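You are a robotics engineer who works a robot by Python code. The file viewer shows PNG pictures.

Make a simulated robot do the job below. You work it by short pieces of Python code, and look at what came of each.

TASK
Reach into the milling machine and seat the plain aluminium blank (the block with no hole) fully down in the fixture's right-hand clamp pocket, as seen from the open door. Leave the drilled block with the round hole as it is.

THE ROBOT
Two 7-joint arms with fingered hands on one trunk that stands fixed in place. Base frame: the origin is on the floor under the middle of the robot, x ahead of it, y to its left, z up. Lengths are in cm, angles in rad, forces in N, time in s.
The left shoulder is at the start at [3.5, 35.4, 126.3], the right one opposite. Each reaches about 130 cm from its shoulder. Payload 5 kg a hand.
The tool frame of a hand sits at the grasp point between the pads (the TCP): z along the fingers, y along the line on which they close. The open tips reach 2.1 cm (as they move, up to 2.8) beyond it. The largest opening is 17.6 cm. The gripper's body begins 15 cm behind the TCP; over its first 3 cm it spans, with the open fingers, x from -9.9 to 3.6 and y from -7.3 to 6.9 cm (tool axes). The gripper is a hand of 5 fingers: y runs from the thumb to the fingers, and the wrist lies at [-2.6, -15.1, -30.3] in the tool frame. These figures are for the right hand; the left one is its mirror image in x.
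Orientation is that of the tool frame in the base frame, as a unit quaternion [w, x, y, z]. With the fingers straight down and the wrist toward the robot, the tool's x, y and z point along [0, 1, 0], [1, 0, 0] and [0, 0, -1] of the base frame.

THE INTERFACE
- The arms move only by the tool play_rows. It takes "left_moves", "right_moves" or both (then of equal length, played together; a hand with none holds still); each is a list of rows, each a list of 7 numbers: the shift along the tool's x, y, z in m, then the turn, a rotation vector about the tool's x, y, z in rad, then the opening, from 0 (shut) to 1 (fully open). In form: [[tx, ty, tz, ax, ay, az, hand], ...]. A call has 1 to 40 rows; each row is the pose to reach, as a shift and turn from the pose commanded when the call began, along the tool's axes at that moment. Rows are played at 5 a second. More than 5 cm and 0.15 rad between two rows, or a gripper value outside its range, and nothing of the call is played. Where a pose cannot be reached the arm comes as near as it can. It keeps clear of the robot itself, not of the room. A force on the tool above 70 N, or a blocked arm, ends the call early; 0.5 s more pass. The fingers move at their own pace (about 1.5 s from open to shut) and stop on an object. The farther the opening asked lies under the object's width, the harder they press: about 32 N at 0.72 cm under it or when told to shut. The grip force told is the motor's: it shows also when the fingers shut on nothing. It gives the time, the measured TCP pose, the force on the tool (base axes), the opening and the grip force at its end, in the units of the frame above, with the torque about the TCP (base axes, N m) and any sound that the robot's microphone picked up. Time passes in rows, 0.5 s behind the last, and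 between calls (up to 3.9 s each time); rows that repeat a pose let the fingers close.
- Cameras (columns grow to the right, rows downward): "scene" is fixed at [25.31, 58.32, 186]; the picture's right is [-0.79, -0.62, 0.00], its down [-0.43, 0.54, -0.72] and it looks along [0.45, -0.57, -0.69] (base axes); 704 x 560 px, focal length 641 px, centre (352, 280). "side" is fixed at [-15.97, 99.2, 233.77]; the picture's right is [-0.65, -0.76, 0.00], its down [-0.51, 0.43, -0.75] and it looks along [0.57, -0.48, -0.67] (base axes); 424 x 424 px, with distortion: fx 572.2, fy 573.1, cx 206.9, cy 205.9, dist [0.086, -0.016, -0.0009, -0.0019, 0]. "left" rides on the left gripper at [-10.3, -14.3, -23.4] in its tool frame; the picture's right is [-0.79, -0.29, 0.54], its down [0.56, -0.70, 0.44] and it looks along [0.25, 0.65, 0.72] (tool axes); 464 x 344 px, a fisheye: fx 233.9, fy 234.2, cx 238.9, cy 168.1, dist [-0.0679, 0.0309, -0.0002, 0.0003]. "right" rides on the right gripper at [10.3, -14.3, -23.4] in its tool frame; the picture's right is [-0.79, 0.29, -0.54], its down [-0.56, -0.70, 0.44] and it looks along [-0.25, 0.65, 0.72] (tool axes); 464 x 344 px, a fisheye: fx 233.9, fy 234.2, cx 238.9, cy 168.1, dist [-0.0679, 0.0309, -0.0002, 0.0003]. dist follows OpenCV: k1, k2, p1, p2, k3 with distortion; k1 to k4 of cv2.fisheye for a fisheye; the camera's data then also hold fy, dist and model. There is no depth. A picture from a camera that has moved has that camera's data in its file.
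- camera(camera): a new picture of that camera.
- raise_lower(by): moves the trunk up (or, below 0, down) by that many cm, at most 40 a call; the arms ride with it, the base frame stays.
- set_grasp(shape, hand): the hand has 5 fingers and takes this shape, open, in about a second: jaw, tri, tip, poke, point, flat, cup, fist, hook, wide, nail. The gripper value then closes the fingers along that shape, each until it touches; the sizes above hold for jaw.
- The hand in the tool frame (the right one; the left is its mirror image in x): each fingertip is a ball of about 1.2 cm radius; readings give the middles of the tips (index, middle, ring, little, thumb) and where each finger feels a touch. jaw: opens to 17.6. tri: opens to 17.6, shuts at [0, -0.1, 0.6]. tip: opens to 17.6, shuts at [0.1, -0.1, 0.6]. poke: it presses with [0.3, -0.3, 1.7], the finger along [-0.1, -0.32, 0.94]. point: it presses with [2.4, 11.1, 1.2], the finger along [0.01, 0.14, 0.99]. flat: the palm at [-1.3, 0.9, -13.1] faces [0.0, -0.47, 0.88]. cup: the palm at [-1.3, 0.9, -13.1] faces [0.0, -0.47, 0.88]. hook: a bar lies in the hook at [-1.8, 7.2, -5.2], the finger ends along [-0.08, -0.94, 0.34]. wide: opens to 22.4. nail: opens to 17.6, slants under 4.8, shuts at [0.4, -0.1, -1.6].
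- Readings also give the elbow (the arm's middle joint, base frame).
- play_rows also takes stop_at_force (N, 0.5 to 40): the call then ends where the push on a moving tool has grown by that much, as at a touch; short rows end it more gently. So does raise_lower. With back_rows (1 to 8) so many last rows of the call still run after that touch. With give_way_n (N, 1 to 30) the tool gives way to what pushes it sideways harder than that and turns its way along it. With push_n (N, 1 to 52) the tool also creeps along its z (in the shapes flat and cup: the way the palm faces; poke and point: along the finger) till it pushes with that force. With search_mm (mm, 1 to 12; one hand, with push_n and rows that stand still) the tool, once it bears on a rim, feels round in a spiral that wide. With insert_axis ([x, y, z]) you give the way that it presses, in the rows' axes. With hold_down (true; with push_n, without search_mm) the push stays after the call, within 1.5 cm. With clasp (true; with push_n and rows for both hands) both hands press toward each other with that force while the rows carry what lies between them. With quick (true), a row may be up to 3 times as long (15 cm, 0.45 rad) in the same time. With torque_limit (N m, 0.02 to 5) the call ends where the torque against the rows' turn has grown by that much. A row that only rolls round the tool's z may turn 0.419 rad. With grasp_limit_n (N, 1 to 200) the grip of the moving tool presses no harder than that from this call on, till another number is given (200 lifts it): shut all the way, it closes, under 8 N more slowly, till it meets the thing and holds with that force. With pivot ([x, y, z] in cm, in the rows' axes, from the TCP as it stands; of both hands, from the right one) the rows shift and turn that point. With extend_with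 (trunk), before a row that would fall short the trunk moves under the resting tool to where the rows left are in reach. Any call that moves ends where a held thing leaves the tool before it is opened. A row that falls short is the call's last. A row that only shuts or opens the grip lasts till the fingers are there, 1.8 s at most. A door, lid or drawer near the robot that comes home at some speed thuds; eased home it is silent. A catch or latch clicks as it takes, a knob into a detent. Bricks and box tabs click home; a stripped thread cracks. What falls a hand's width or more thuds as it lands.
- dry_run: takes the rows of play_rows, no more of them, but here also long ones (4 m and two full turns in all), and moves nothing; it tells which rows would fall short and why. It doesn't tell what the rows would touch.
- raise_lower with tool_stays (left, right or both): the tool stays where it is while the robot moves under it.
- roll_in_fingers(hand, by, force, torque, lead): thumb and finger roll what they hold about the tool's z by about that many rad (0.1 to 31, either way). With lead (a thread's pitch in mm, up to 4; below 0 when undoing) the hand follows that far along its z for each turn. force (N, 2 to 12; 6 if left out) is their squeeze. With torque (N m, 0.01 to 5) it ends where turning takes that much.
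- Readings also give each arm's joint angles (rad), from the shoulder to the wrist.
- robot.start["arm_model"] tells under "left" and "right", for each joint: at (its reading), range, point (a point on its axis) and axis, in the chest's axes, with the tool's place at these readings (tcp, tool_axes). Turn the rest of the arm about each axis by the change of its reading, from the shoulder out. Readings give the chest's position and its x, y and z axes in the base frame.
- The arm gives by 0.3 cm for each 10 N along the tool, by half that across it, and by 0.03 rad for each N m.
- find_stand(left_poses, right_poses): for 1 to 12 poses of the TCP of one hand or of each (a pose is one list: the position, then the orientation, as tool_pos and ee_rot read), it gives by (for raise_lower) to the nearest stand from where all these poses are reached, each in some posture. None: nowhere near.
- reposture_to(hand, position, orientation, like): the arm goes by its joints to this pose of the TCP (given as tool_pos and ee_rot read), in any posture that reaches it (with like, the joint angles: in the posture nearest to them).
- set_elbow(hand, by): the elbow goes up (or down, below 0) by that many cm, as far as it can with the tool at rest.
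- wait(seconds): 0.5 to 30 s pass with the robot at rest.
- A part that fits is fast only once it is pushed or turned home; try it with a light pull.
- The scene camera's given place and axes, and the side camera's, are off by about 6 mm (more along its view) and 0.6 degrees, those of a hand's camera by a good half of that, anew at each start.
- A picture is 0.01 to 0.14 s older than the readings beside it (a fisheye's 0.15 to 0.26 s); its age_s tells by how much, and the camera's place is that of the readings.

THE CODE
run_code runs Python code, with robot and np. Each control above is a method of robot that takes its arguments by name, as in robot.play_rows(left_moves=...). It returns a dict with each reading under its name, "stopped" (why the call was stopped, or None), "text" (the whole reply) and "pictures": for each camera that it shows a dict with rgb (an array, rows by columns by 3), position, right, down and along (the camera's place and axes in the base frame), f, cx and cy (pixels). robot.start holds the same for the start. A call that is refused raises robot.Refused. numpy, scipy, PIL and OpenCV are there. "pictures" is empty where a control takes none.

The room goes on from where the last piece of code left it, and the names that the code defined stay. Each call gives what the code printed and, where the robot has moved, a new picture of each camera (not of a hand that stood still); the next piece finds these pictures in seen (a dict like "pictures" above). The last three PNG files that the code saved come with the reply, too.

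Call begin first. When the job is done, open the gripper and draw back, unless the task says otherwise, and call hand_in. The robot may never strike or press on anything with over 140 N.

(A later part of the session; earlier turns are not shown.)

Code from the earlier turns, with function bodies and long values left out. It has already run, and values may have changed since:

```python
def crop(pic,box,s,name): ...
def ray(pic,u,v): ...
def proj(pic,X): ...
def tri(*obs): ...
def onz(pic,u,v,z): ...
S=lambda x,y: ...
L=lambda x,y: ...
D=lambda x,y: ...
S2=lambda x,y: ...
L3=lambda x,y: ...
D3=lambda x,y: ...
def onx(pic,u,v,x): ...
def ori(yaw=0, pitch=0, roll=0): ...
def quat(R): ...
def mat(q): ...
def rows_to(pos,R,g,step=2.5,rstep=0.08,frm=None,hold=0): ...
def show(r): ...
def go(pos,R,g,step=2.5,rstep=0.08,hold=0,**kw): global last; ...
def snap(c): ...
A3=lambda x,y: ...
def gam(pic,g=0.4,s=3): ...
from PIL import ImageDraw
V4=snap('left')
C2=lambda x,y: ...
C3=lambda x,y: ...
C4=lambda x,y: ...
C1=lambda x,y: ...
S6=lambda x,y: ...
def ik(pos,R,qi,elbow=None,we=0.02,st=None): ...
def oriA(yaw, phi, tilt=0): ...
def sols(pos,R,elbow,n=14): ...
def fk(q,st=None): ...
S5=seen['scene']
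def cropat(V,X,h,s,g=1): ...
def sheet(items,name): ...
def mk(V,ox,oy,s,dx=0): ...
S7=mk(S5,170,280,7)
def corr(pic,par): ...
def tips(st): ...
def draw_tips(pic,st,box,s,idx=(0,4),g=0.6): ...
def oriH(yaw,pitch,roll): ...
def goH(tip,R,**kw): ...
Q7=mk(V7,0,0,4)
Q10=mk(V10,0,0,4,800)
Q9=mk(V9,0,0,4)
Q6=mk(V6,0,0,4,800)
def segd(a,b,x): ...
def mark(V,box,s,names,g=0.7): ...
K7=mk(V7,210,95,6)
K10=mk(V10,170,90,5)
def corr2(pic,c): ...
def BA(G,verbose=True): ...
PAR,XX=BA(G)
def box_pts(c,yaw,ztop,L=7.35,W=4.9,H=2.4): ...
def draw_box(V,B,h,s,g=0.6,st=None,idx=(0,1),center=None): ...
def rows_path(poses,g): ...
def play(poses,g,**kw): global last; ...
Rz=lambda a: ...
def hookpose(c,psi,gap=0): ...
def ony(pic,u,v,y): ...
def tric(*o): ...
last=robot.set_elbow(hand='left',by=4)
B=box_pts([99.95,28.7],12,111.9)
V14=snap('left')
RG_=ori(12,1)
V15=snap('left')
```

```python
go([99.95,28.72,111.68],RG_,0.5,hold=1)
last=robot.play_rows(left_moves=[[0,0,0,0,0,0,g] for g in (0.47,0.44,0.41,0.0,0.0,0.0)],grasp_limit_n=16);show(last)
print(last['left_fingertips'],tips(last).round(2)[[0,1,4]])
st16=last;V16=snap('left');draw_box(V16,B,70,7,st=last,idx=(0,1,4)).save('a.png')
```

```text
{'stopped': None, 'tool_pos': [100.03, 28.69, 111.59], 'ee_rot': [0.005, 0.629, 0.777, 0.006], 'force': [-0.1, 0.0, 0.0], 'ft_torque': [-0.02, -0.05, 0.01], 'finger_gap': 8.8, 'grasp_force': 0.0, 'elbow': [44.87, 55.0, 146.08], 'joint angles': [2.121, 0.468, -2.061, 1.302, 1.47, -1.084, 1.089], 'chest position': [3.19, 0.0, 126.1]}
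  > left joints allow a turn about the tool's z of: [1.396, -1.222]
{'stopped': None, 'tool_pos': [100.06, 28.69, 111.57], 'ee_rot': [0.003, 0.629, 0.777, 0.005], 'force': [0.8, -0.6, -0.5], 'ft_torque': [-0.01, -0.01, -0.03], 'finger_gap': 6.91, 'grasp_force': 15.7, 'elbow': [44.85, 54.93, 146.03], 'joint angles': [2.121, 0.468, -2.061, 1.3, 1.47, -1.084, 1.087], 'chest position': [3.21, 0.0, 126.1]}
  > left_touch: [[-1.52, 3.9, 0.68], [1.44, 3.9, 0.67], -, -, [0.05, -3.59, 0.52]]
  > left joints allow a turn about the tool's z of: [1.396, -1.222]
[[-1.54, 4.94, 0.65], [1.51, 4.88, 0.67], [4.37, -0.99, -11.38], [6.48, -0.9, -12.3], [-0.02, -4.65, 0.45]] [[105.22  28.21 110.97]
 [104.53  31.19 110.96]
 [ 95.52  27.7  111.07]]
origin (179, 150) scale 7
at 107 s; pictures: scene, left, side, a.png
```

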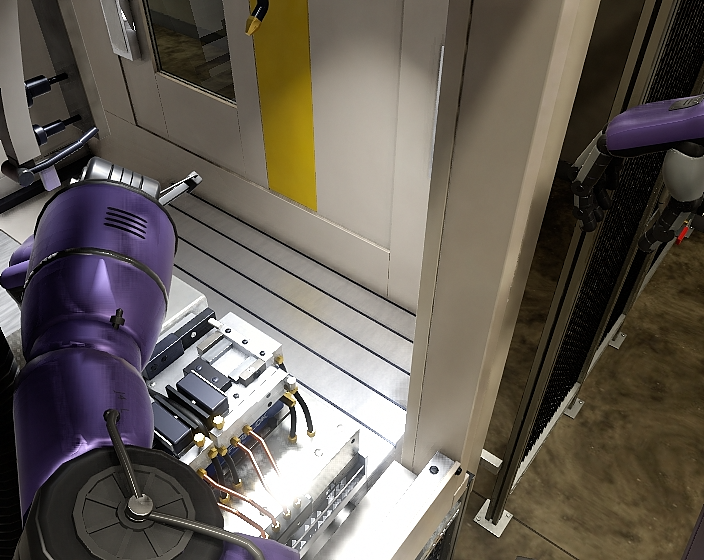

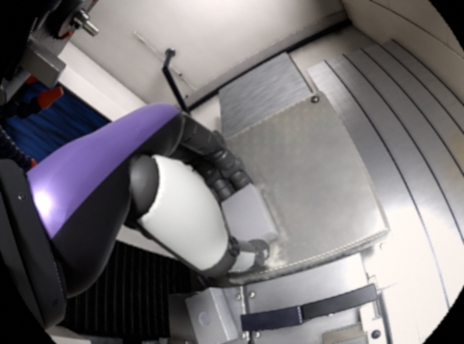

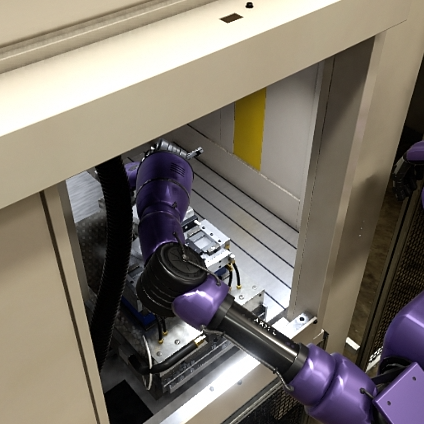

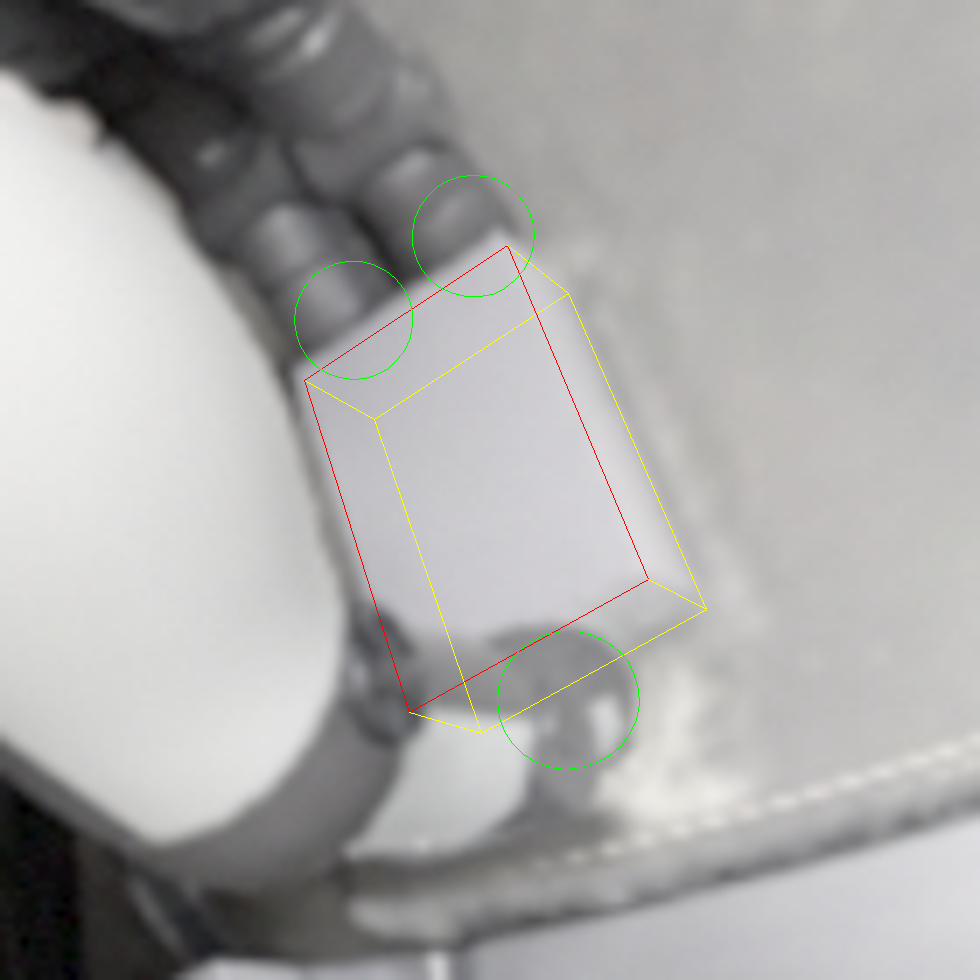

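```python
Rg=mat(st16['left_ee_rot']);pg=np.array(st16['left_tool_pos'])
Bw=box_pts([100.2,28.78],12,111.9,L=7.5,W=5.0,H=2.45)
BT=(Bw-pg)@Rg;print(BT.round(2))
held=lambda st: np.array(st['left_tool_pos'])+BT@mat(st['left_ee_rot']).T
go([99.8,28.6,113.6],RG_,0.0,step=0.4,hold=4)
V17=snap('left');draw_box(V17,held(last),70,7,st=last,idx=(0,1,4)).save('a.png')
```

```text
[[ 2.56  3.91 -0.28]
 [-2.44  3.91 -0.29]
 [-2.44 -3.59 -0.38]
 [ 2.56 -3.59 -0.37]
 [ 2.55  3.88  2.17]
 [-2.45  3.88  2.16]
 [-2.44 -3.62  2.07]
 [ 2.56 -3.62  2.08]]
{'stopped': None, 'tool_pos': [99.78, 28.45, 113.58], 'ee_rot': [0.008, 0.629, 0.777, 0.008], 'force': [0.1, 0.7, -1.8], 'ft_torque': [0.0, -0.04, 0.0], 'finger_gap': 6.93, 'grasp_force': 16.1, 'elbow': [44.58, 54.89, 147.19], 'joint angles': [2.147, 0.469, -2.063, 1.309, 1.482, -1.091, 1.087], 'chest position': [3.21, 0.0, 126.15]}
  > left_touch: [[-1.42, 3.89, 0.65], [1.55, 3.93, 0.71], -, -, [0.02, -3.66, 0.55]]
  > left joints allow a turn about the tool's z of: [1.396, -1.222]
origin (178, 148) scale 7
at 109 s; pictures: scene, left, side, a.png
```

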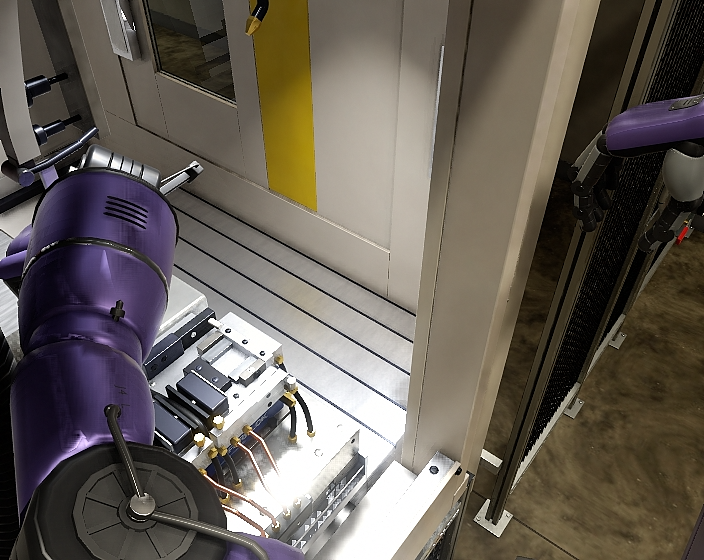

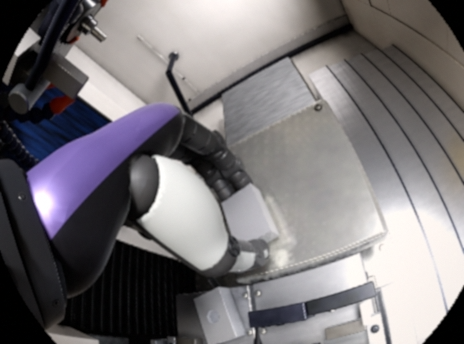

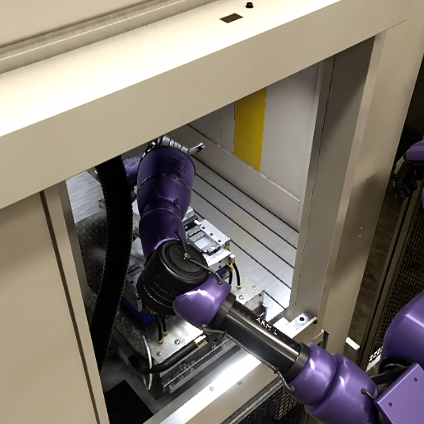

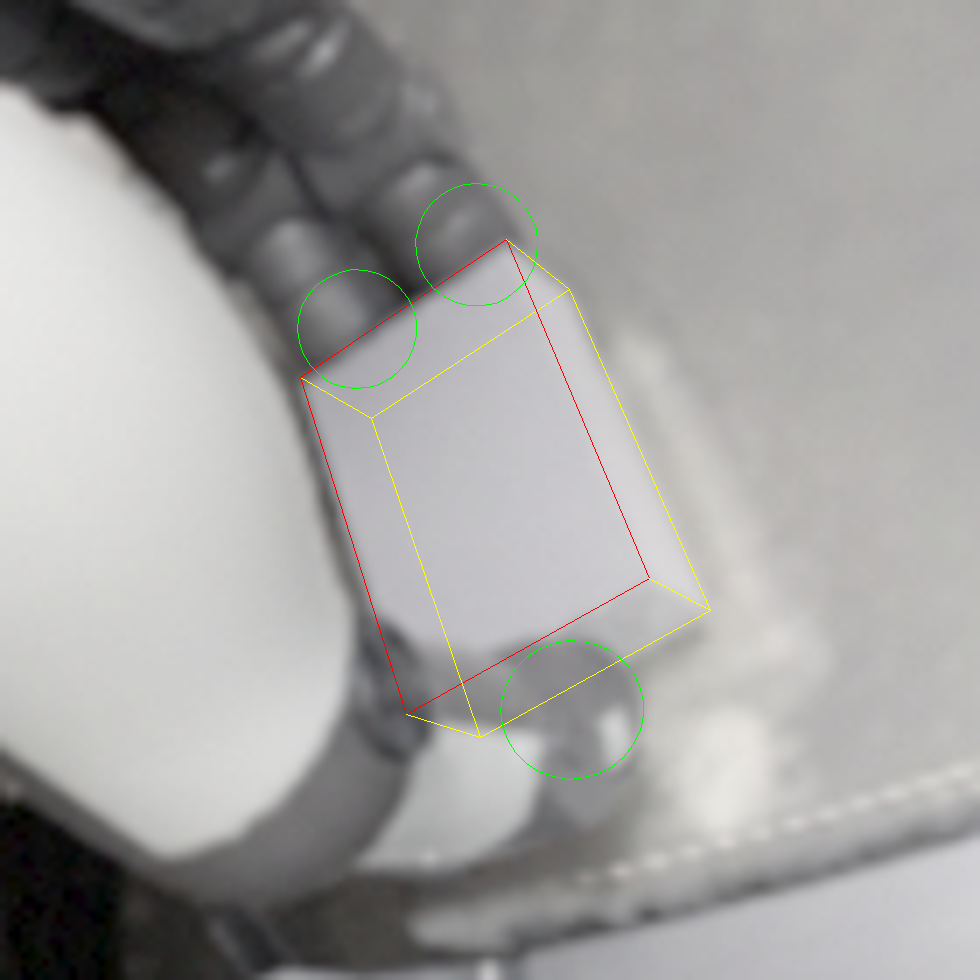

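```python
go([97.5,26.5,116.8],ori(12,2),0.0,step=0.7,stop_at_force=6)
assert last['stopped'] is None
go([88,22,117],ori(6,1),0.0,step=1.2,stop_at_force=6)
assert last['stopped'] is None
RP=Rz(-12)@Rg
go([78.6,20.57,117],RP,0.0,step=1.2,stop_at_force=6,hold=2)
st18=last;V18=snap('left');print(held(last).round(2))
def pocket_lines(im,V,o,s):
    d=ImageDraw.Draw(im);Vc=corr(V,PAR)
    Q=np.array([[82.74,23.5,110.6],[82.74,17.75,110.6],[74.7,17.75,110.6],[74.7,23.5,110.6]])
    p=(proj(Vc,Q)-o+.5)*s
    for i in range(4): d.line([tuple(p[i]),tuple(p[(i+1)%4])],fill='cyan')
    for n in ('screwA','screwB','screwC','basescrew','blackbar screw','jaw far right','jaw far left'):
        q=(proj(Vc,XX[n])[0]-o+.5)*s;d.ellipse([q[0]-2,q[1]-2,q[0]+2,q[1]+2],fill='magenta')
def view_held(V,st,name,h=65,s=8,g=0.8):
    cen=[78.7,20.6,111];im=draw_box(V,held(st),h,s,g=g,center=cen);o=cropat(corr(V,PAR),cen,h,s)[1];pocket_lines(im,V,o,s);im.save(name)
view_held(V18,st18,'a.png')
im,o=cropat(corr(S5,PAR),[78.7,20.6,110],45,10,1.5);pocket_lines(im,S5,o,10);im.save('b.png')
im,o=cropat(corr(V4,PAR),[78.7,20.6,110],55,8,1.0);pocket_lines(im,V4,o,8);im.save('c.png')
```

```text
{'stopped': None, 'tool_pos': [97.43, 26.61, 116.76], 'ee_rot': [0.011, 0.629, 0.777, 0.014], 'force': [-1.2, -1.0, -2.8], 'ft_torque': [0.07, -0.12, 0.0], 'finger_gap': 6.93, 'grasp_force': 15.6, 'elbow': [43.35, 55.2, 149.31], 'joint angles': [2.19, 0.473, -2.04, 1.37, 1.473, -1.14, 1.133], 'chest position': [3.23, 0.01, 126.14]}
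  > left_touch: [[-1.44, 3.9, 0.7], [1.45, 3.88, 0.65], -, -, [0.03, -3.55, 0.5]]
  > left joints allow a turn about the tool's z of: [1.571, -1.396]
{'stopped': None, 'tool_pos': [88.01, 22.02, 117.01], 'ee_rot': [0.01, 0.667, 0.745, 0.005], 'force': [-0.1, -0.9, -1.9], 'ft_torque': [0.03, -0.04, 0.02], 'finger_gap': 6.93, 'grasp_force': 16.1, 'elbow': [40.27, 58.22, 151.33], 'joint angles': [2.271, 0.541, -2.028, 1.634, 1.475, -1.154, 1.218], 'chest position': [3.21, 0.01, 126.09]}
  > left_touch: [[-1.53, 3.88, 0.75], [1.45, 3.9, 0.66], -, -, [0.01, -3.56, 0.54]]
  > left joints allow a turn about the tool's z of: [2.094, -1.92]
{'stopped': None, 'tool_pos': [78.62, 20.6, 117.01], 'ee_rot': [-0.002, 0.708, 0.706, 0.004], 'force': [0.6, -0.2, -2.0], 'ft_torque': [-0.02, 0.06, 0.02], 'finger_gap': 6.93, 'grasp_force': 16.5, 'elbow': [36.59, 61.83, 152.7], 'joint angles': [2.342, 0.625, -2.016, 1.868, 1.48, -1.166, 1.246], 'chest position': [3.23, 0.0, 126.09]}
  > left_touch: [[-1.49, 3.89, 0.69], [1.53, 3.96, 0.71], -, -, [-0.04, -3.63, 0.54]]
  > left joints allow a turn about the tool's z of: [2.618, -2.269]
[[ 82.54  23.14 117.32]
 [ 82.52  18.14 117.29]
 [ 75.02  18.17 117.35]
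 [ 75.04  23.17 117.39]
 [ 82.52  23.16 114.87]
 [ 82.5   18.16 114.84]
 [ 75.    18.18 114.9 ]
 [ 75.02  23.18 114.94]]
origin (202, 163) scale 8
at 120 s; pictures: scene, left, side, a.png, b.png, c.png
```

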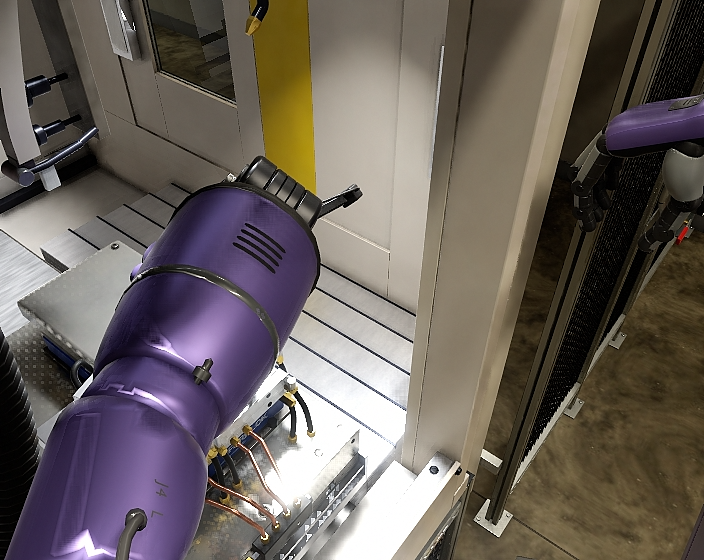

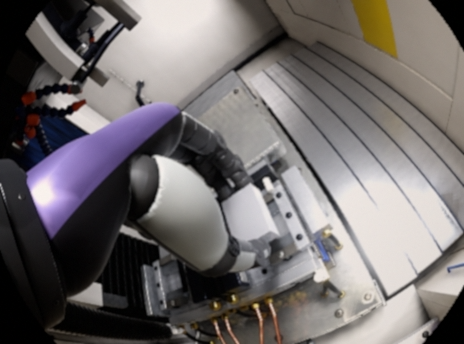

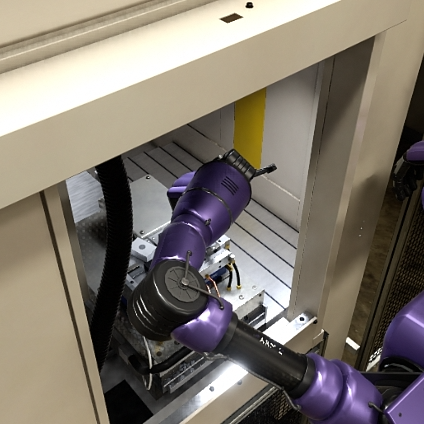

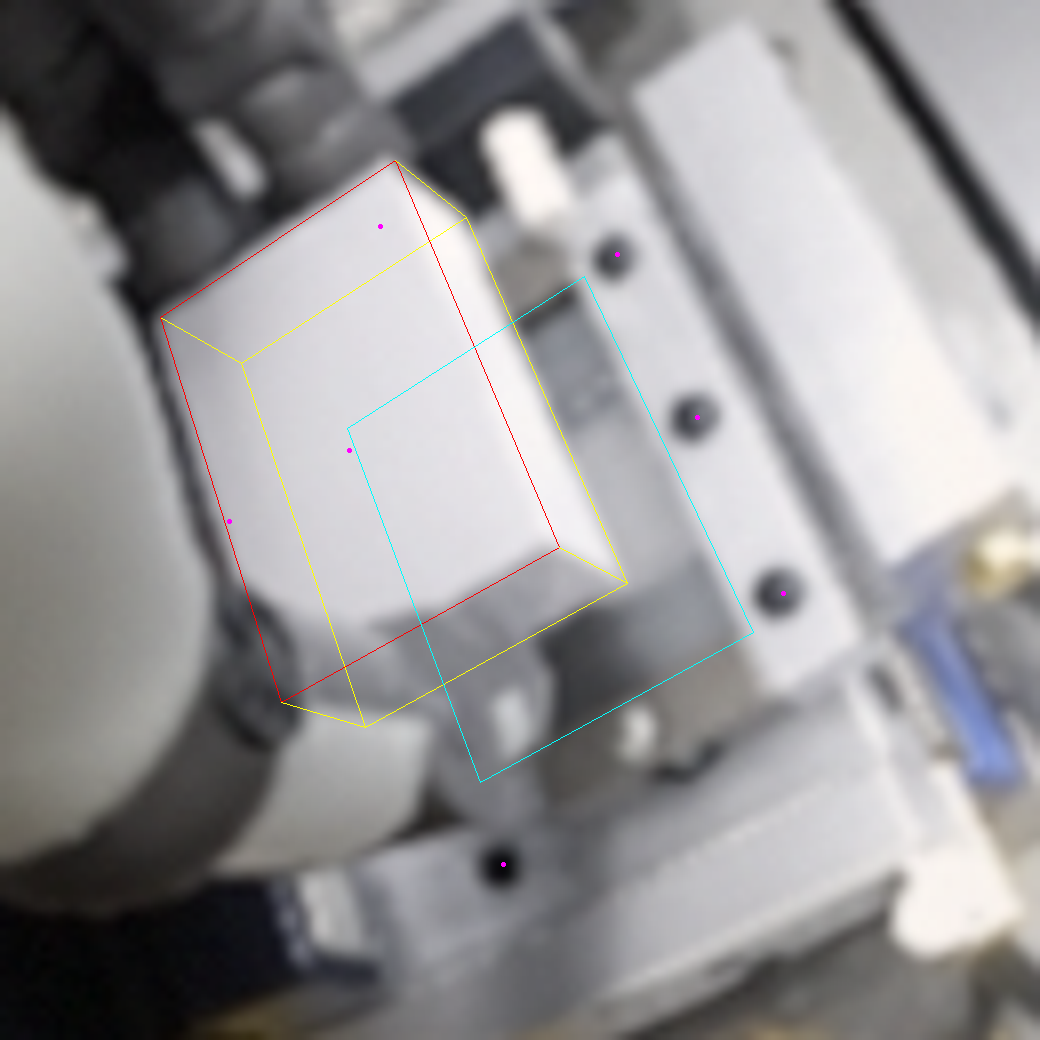

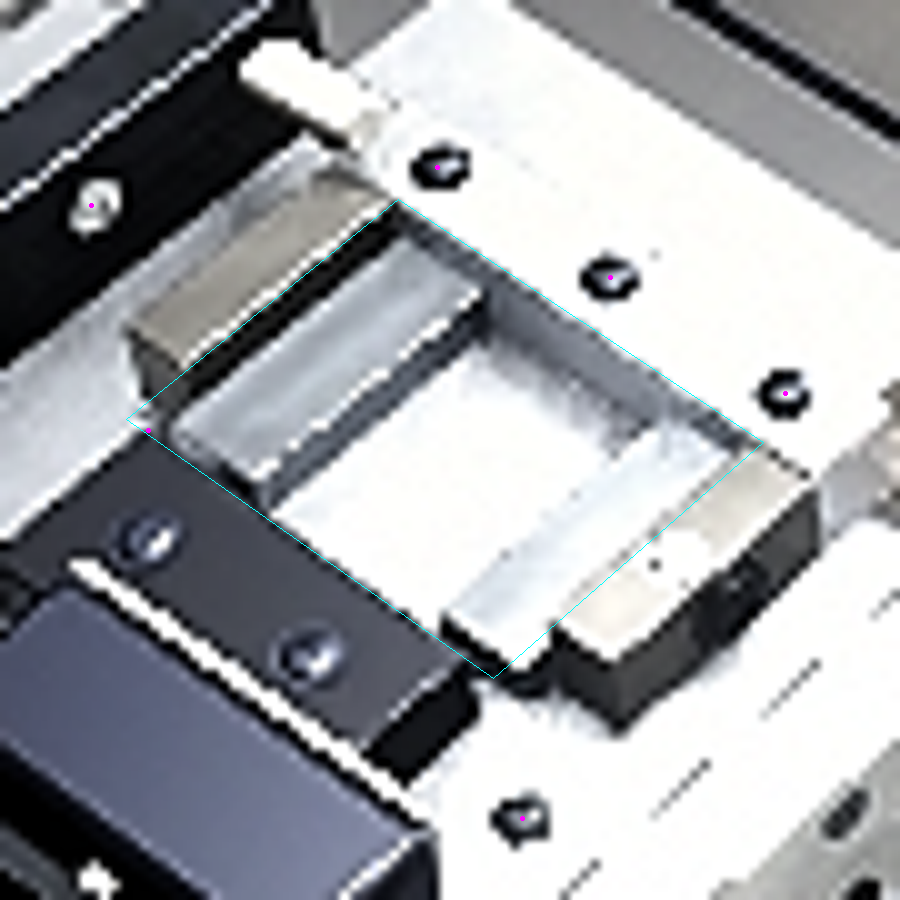

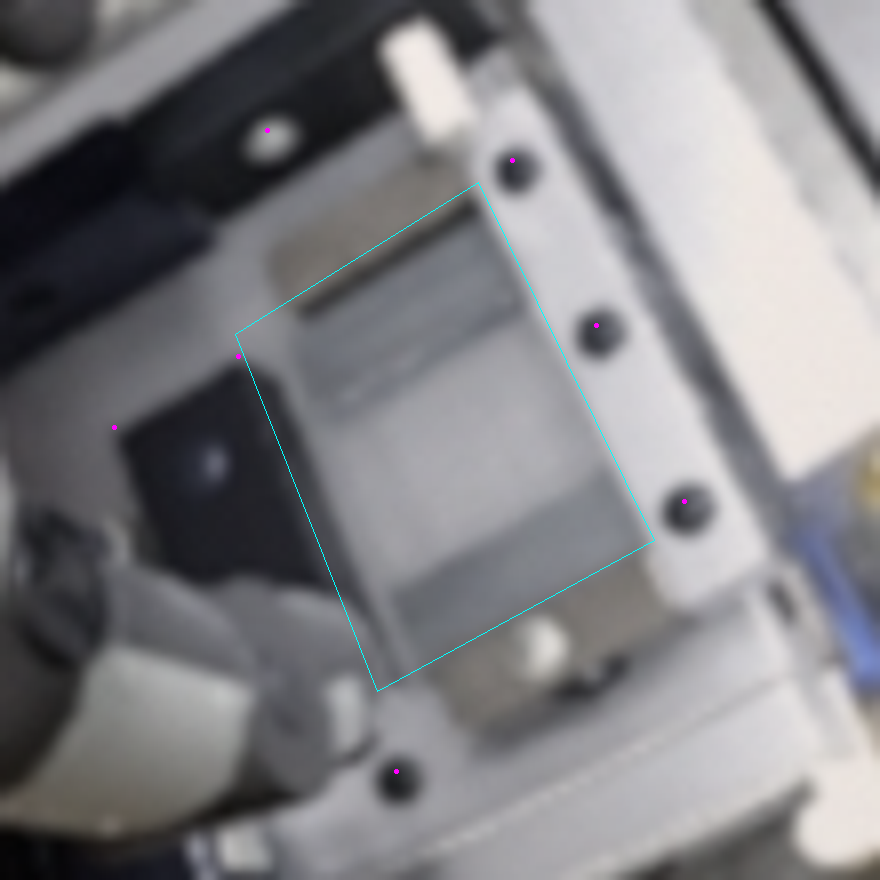

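```python
go([78.6,20.6,113.3],RP,0.0,step=0.5,stop_at_force=4,hold=2)
st19=last;V19=snap('left');print(held(last).round(2))
view_held(V19,st19,'a.png')
```

```text
{'stopped': None, 'tool_pos': [78.51, 20.5, 113.47], 'ee_rot': [0.006, 0.708, 0.706, 0.008], 'force': [-0.6, -1.1, -2.5], 'ft_torque': [0.02, 0.0, 0.07], 'finger_gap': 6.88, 'grasp_force': 16.6, 'elbow': [37.73, 62.25, 151.17], 'joint angles': [2.309, 0.635, -2.04, 1.913, 1.4, -1.129, 1.314], 'chest position': [3.18, -0.01, 126.13]}
  > left_touch: [[-1.56, 3.91, 0.68], [1.51, 3.89, 0.73], -, -, [-0.06, -3.6, 0.51]]
  > left joints allow a turn about the tool's z of: [2.793, -2.443]
[[ 82.42  23.05 113.84]
 [ 82.41  18.05 113.83]
 [ 74.91  18.07 113.77]
 [ 74.92  23.07 113.77]
 [ 82.44  23.05 111.39]
 [ 82.43  18.05 111.38]
 [ 74.93  18.07 111.32]
 [ 74.94  23.07 111.32]]
origin (189, 157) scale 8
at 123 s; pictures: scene, left, side, a.png
```

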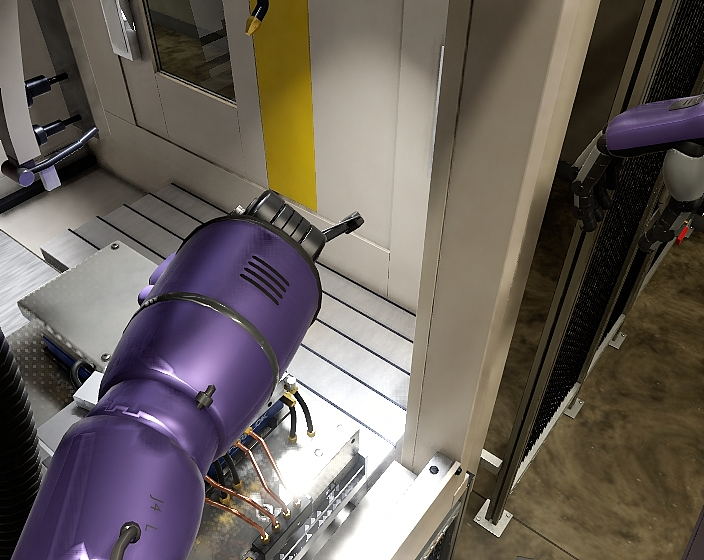

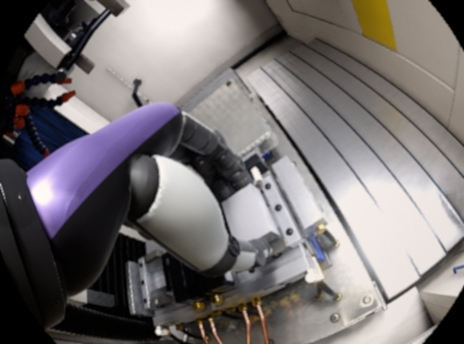

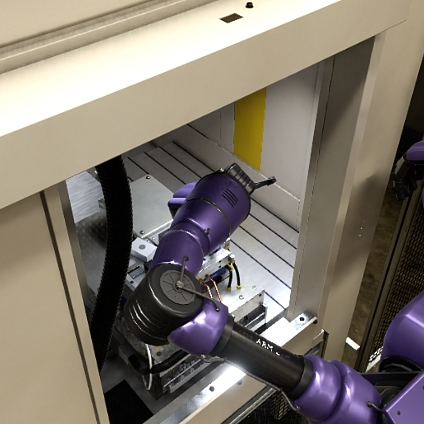

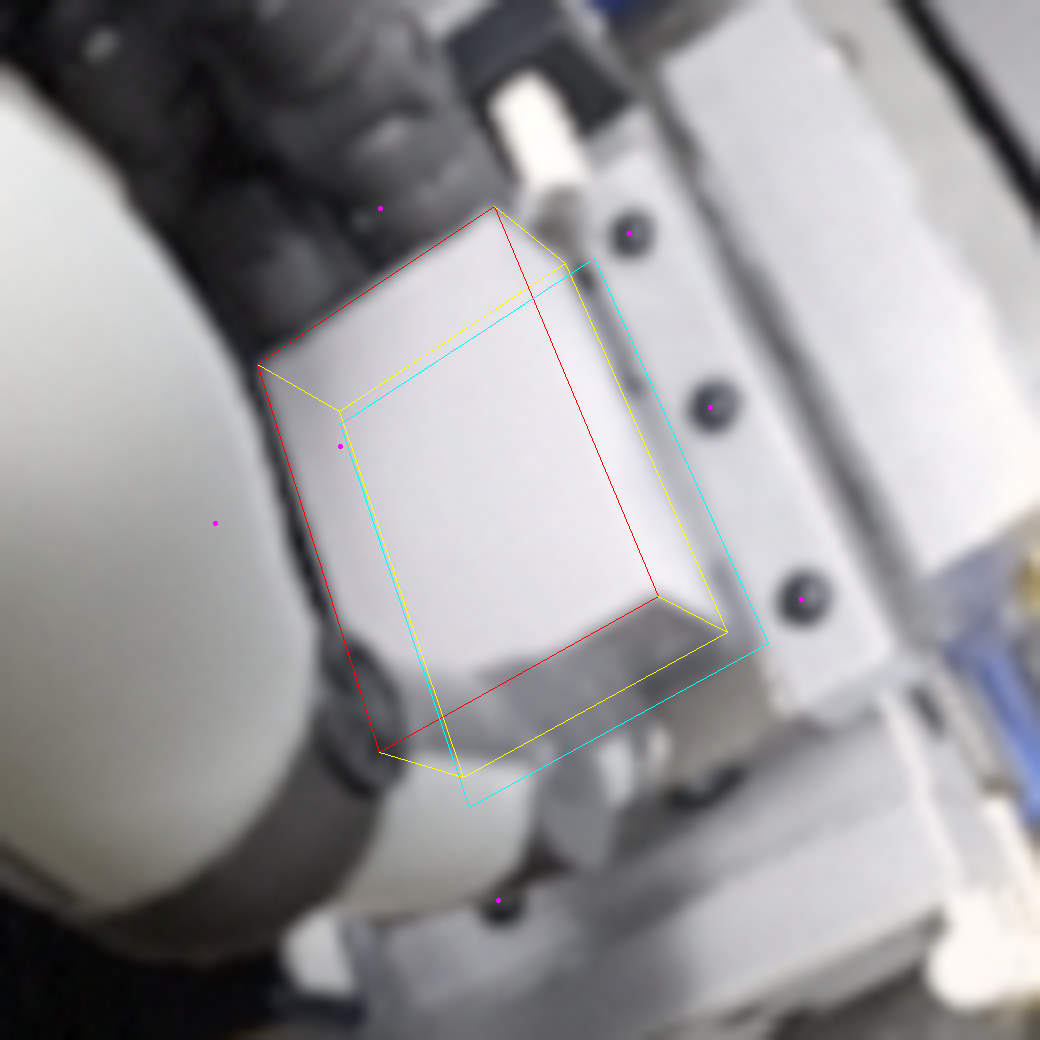

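```python
p=np.array(last['left_tool_pos']);R=mat(last['left_ee_rot'])
poses=[(np.array([78.58,20.6,z]),R) for z in np.arange(113.3,111.5,-0.12)]
play(poses,0.0,stop_at_force=4)
st20=last;V20=snap('left');print(held(last).round(2),tips(last).round(2)[[0,1,4]])
view_held(V20,st20,'a.png')
```

```text
{'stopped': "stopped in row 10 (left hand): the force on the tool changed by as much as was asked; the commanded pose now lies on the row's line, as far along as the tool got", 'tool_pos': [78.64, 20.64, 112.49], 'ee_rot': [0.006, 0.708, 0.706, 0.006], 'force': [0.4, 0.3, -2.4], 'ft_torque': [-0.01, 0.03, -0.02], 'finger_gap': 6.89, 'grasp_force': 15.9, 'elbow': [37.79, 62.47, 150.64], 'joint angles': [2.297, 0.637, -2.04, 1.916, 1.388, -1.127, 1.321], 'chest position': [3.19, 0.0, 126.13]}
  > left_touch: [[-1.61, 3.95, 0.76], [1.48, 3.92, 0.72], -, -, [-0.17, -3.72, 0.58]]
  > left joints allow a turn about the tool's z of: [3.142, -2.443]
  > stopped in row 10 (left hand): the force on the tool changed by as much as was asked; the commanded pose now lies on the row's line, as far along as the tool got
[[ 82.55  23.19 112.84]
 [ 82.54  18.19 112.85]
 [ 75.04  18.21 112.8 ]
 [ 75.05  23.21 112.8 ]
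 [ 82.57  23.18 110.39]
 [ 82.55  18.18 110.4 ]
 [ 75.05  18.21 110.35]
 [ 75.07  23.21 110.35]] [[ 83.51  19.06 111.79]
 [ 83.53  22.14 111.9 ]
 [ 74.01  20.53 111.99]]
origin (187, 155) scale 8
at 125 s; pictures: scene, left, side, a.png
```

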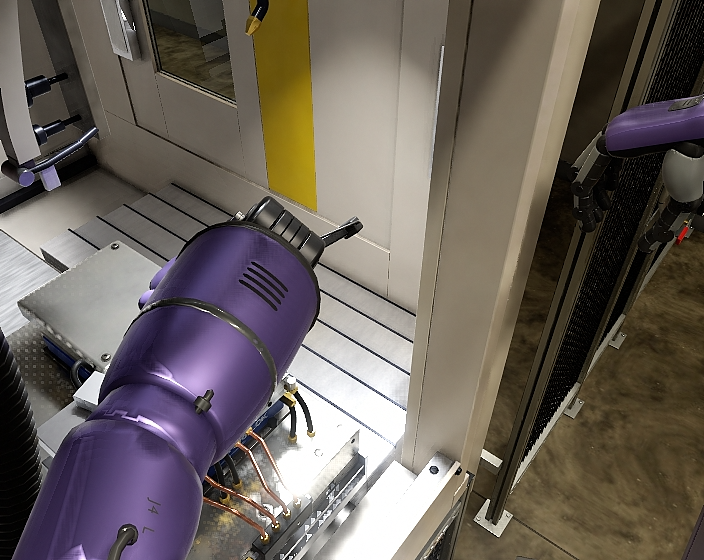

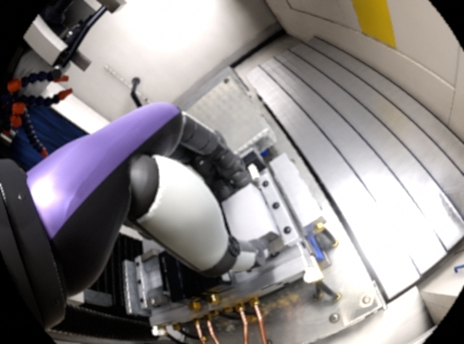

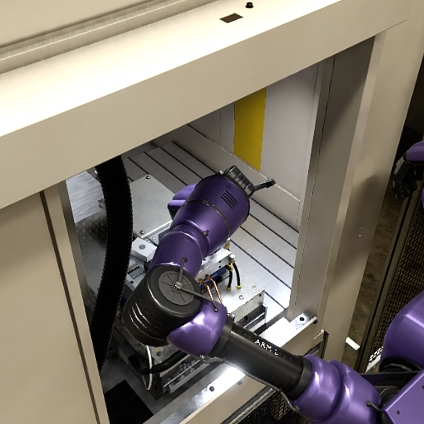

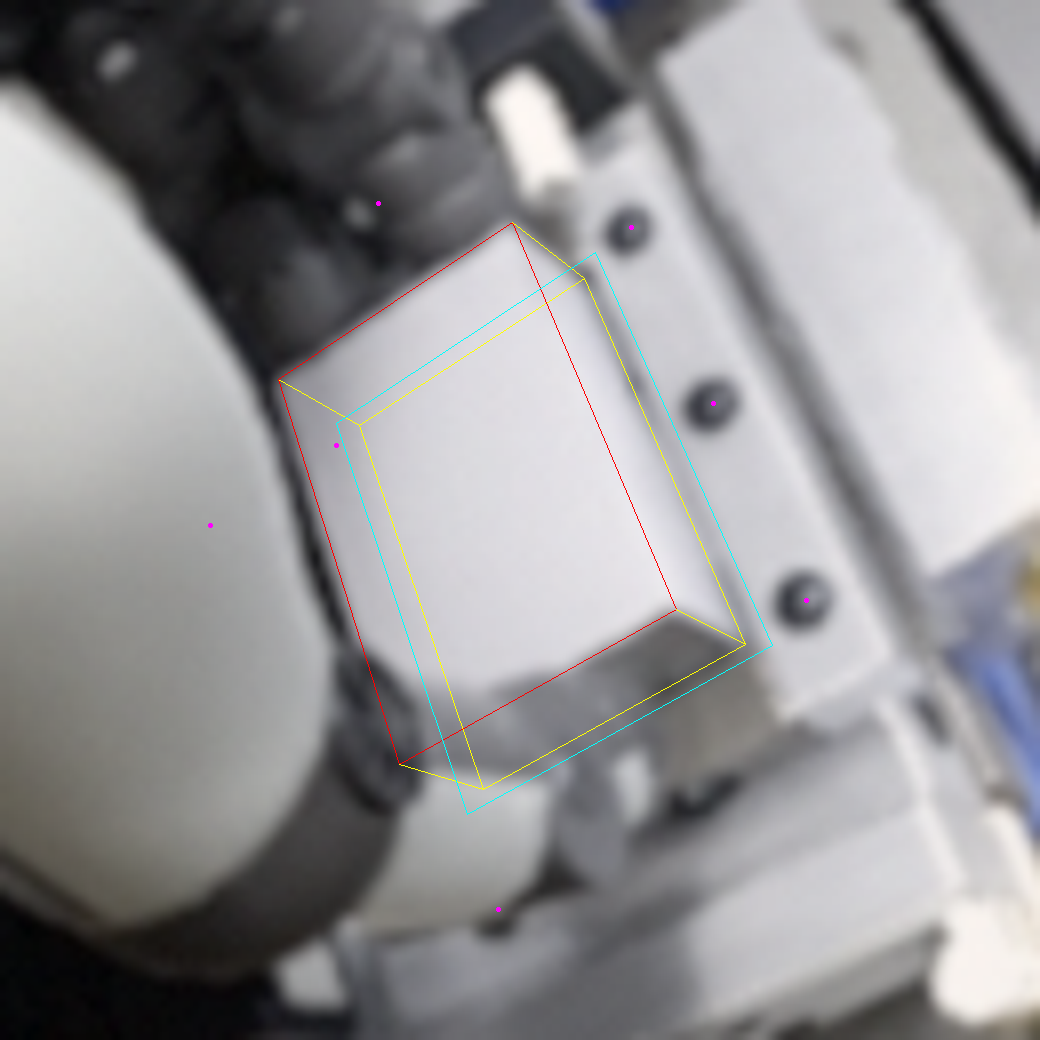

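```python
p0=np.array(last['left_tool_pos']);R=mat(last['left_ee_rot'])
def probe(d,dist):
    global last
    p=np.array(last['left_tool_pos']);tg=p0+np.array(d)*dist
    n=int(np.ceil(np.linalg.norm(tg-p)/0.06))
    last=robot.play_rows(left_moves=rows_path([(p+(tg-p)*i/n,R) for i in range(1,n+1)],0.0),stop_at_force=2.5)
    print(d,(last['stopped'] or '')[:18],(np.array(last['left_tool_pos'])-p0).round(2),last['left_force'],last['left_ft_torque'])
    last=robot.play_rows(left_moves=rows_path([(p0,R)]*2,0.0))
    print('   back',(np.array(last['left_tool_pos'])-p0).round(2),last['left_force'])
for d in ([0,-1,0],[0,1,0],[1,0,0],[-1,0,0]): probe(d,0.8)
print([l for l in last['text'].split('\n') if 'touch' in l or 'lean' in l])
view_held(snap('left'),last,'a.png')
```

```text
[0, -1, 0] stopped in row 7 ( [ 0.09 -0.1   0.12] [-0.2, 0.5, -1.3] [-0.01, 0.01, 0.05]
   back [-0.13  0.06  0.08] [0.4, -0.6, 1.5]
[0, 1, 0] stopped in row 7 ( [ 0.02  0.22 -0.07] [-1.4, -0.8, 1.0] [-0.05, 0.17, 0.01]
   back [ 0.04  0.14 -0.05] [-0.4, 0.9, -0.2]
[1, 0, 0] stopped in row 4 ( [0.03 0.01 0.06] [-0.9, 1.3, 1.2] [0.02, 0.18, -0.06]
   back [-0.01  0.11  0.  ] [-0.1, 1.3, 2.0]
[-1, 0, 0] stopped in row 7 ( [-0.17  0.06  0.  ] [1.3, 0.7, -0.1] [0.01, 0.12, -0.01]
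   back [-0.07 -0.01  0.05] [0.7, 2.3, 1.4]
['left_touch: [[-1.52, 3.88, 0.65], [1.5, 3.8, 0.6], -, -, [-0.06, -3.9, 0.77]]']
origin (187, 154) scale 8
at 134 s; pictures: scene, right, side, a.png
```

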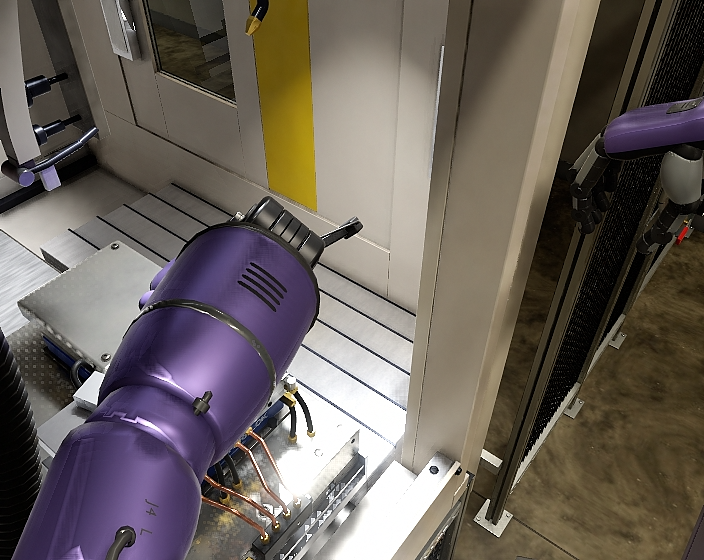

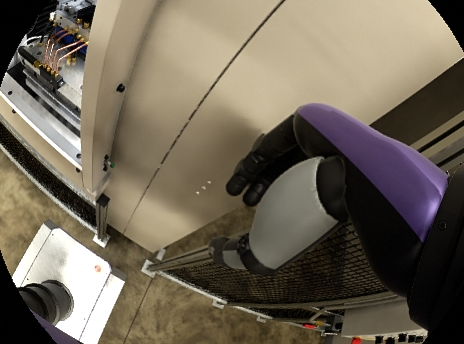

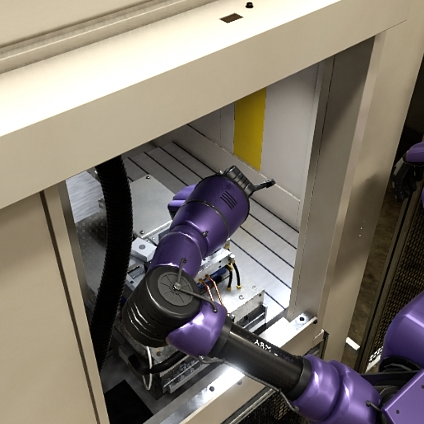

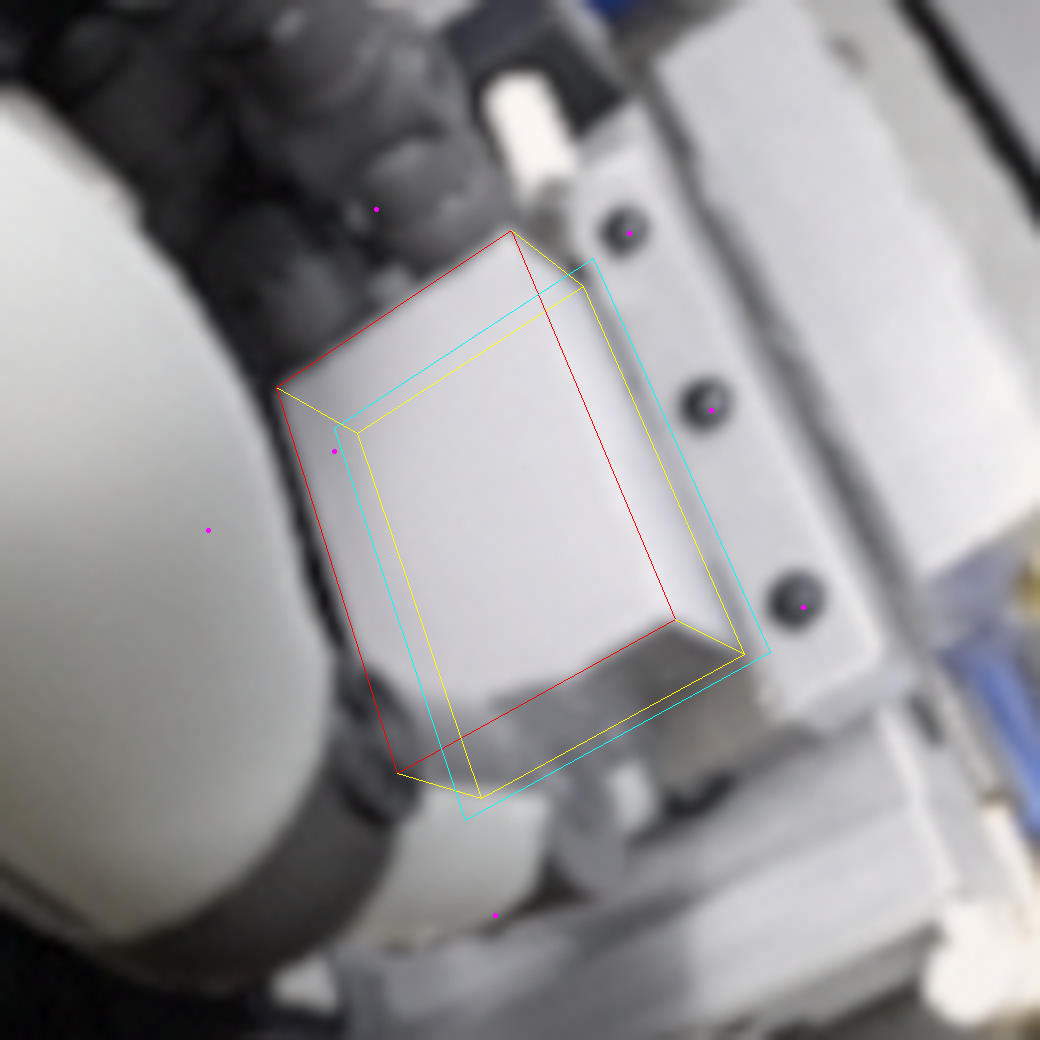

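```python
print({k:last[k] for k in ('right_tool_pos','right_elbow','chest position','right_force')})
play([(p0+[-0.03,0,0.08],R)]*3,0.0)
last=robot.play_rows(left_moves=[[0,0,0,0,0,0,0.0]]*3,grasp_limit_n=5);show(last)
last=robot.play_rows(left_moves=[[0,0,0,0,0,0,g] for g in (0.41,0.43,0.445,0.445)]);show(last)
st21=last;V21=snap('left')
view_held(V21,st21,'a.png')
```

```text
{'right_tool_pos': [39.66, -26.31, 125.06], 'right_elbow': [25.35, -74.35, 148.17], 'chest position': [3.2, 0.0, 126.13], 'right_force': [0.5, -0.2, 0.8]}
{'stopped': None, 'tool_pos': [78.57, 20.61, 112.56], 'ee_rot': [0.006, 0.707, 0.707, 0.006], 'force': [0.6, 1.0, 1.5], 'ft_torque': [-0.01, 0.21, -0.06], 'finger_gap': 7.07, 'grasp_force': 16.4, 'elbow': [37.7, 62.69, 150.58], 'joint angles': [2.288, 0.641, -2.032, 1.92, 1.381, -1.134, 1.325], 'chest position': [3.19, 0.0, 126.13]}
  > left_touch: [[-1.46, 3.88, 0.6], [1.48, 3.81, 0.61], -, -, [-0.1, -3.9, 0.78]]
  > left joints allow a turn about the tool's z of: [3.142, -2.443]
{'stopped': None, 'tool_pos': [78.62, 20.61, 112.59], 'ee_rot': [0.006, 0.707, 0.707, 0.006], 'force': [1.0, 0.4, 1.8], 'ft_torque': [-0.03, 0.18, 0.01], 'finger_gap': 7.21, 'grasp_force': 5.6, 'elbow': [37.7, 62.69, 150.48], 'joint angles': [2.288, 0.641, -2.032, 1.92, 1.381, -1.134, 1.325], 'chest position': [3.19, -0.01, 126.13]}
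  > left_touch: [[-1.5, 3.85, 0.64], [1.43, 3.84, 0.71], -, -, [-0.11, -4.04, 1.16]]
  > left joints allow a turn about the tool's z of: [3.142, -2.443]
{'stopped': None, 'tool_pos': [78.6, 20.53, 112.52], 'ee_rot': [0.006, 0.706, 0.708, 0.006], 'force': [0.2, -0.3, 0.8], 'ft_torque': [0.03, 0.02, -0.01], 'finger_gap': 7.79, 'grasp_force': 0.1, 'elbow': [37.7, 62.69, 150.48], 'joint angles': [2.286, 0.641, -2.032, 1.918, 1.382, -1.134, 1.325], 'chest position': [3.18, -0.01, 126.13]}
  > left_touch: [-, -, -, -, [-0.2, -4.88, 1.83]]
  > left joints allow a turn about the tool's z of: [3.142, -2.443]
origin (186, 154) scale 8
at 138 s; pictures: scene, left, side, a.png
```

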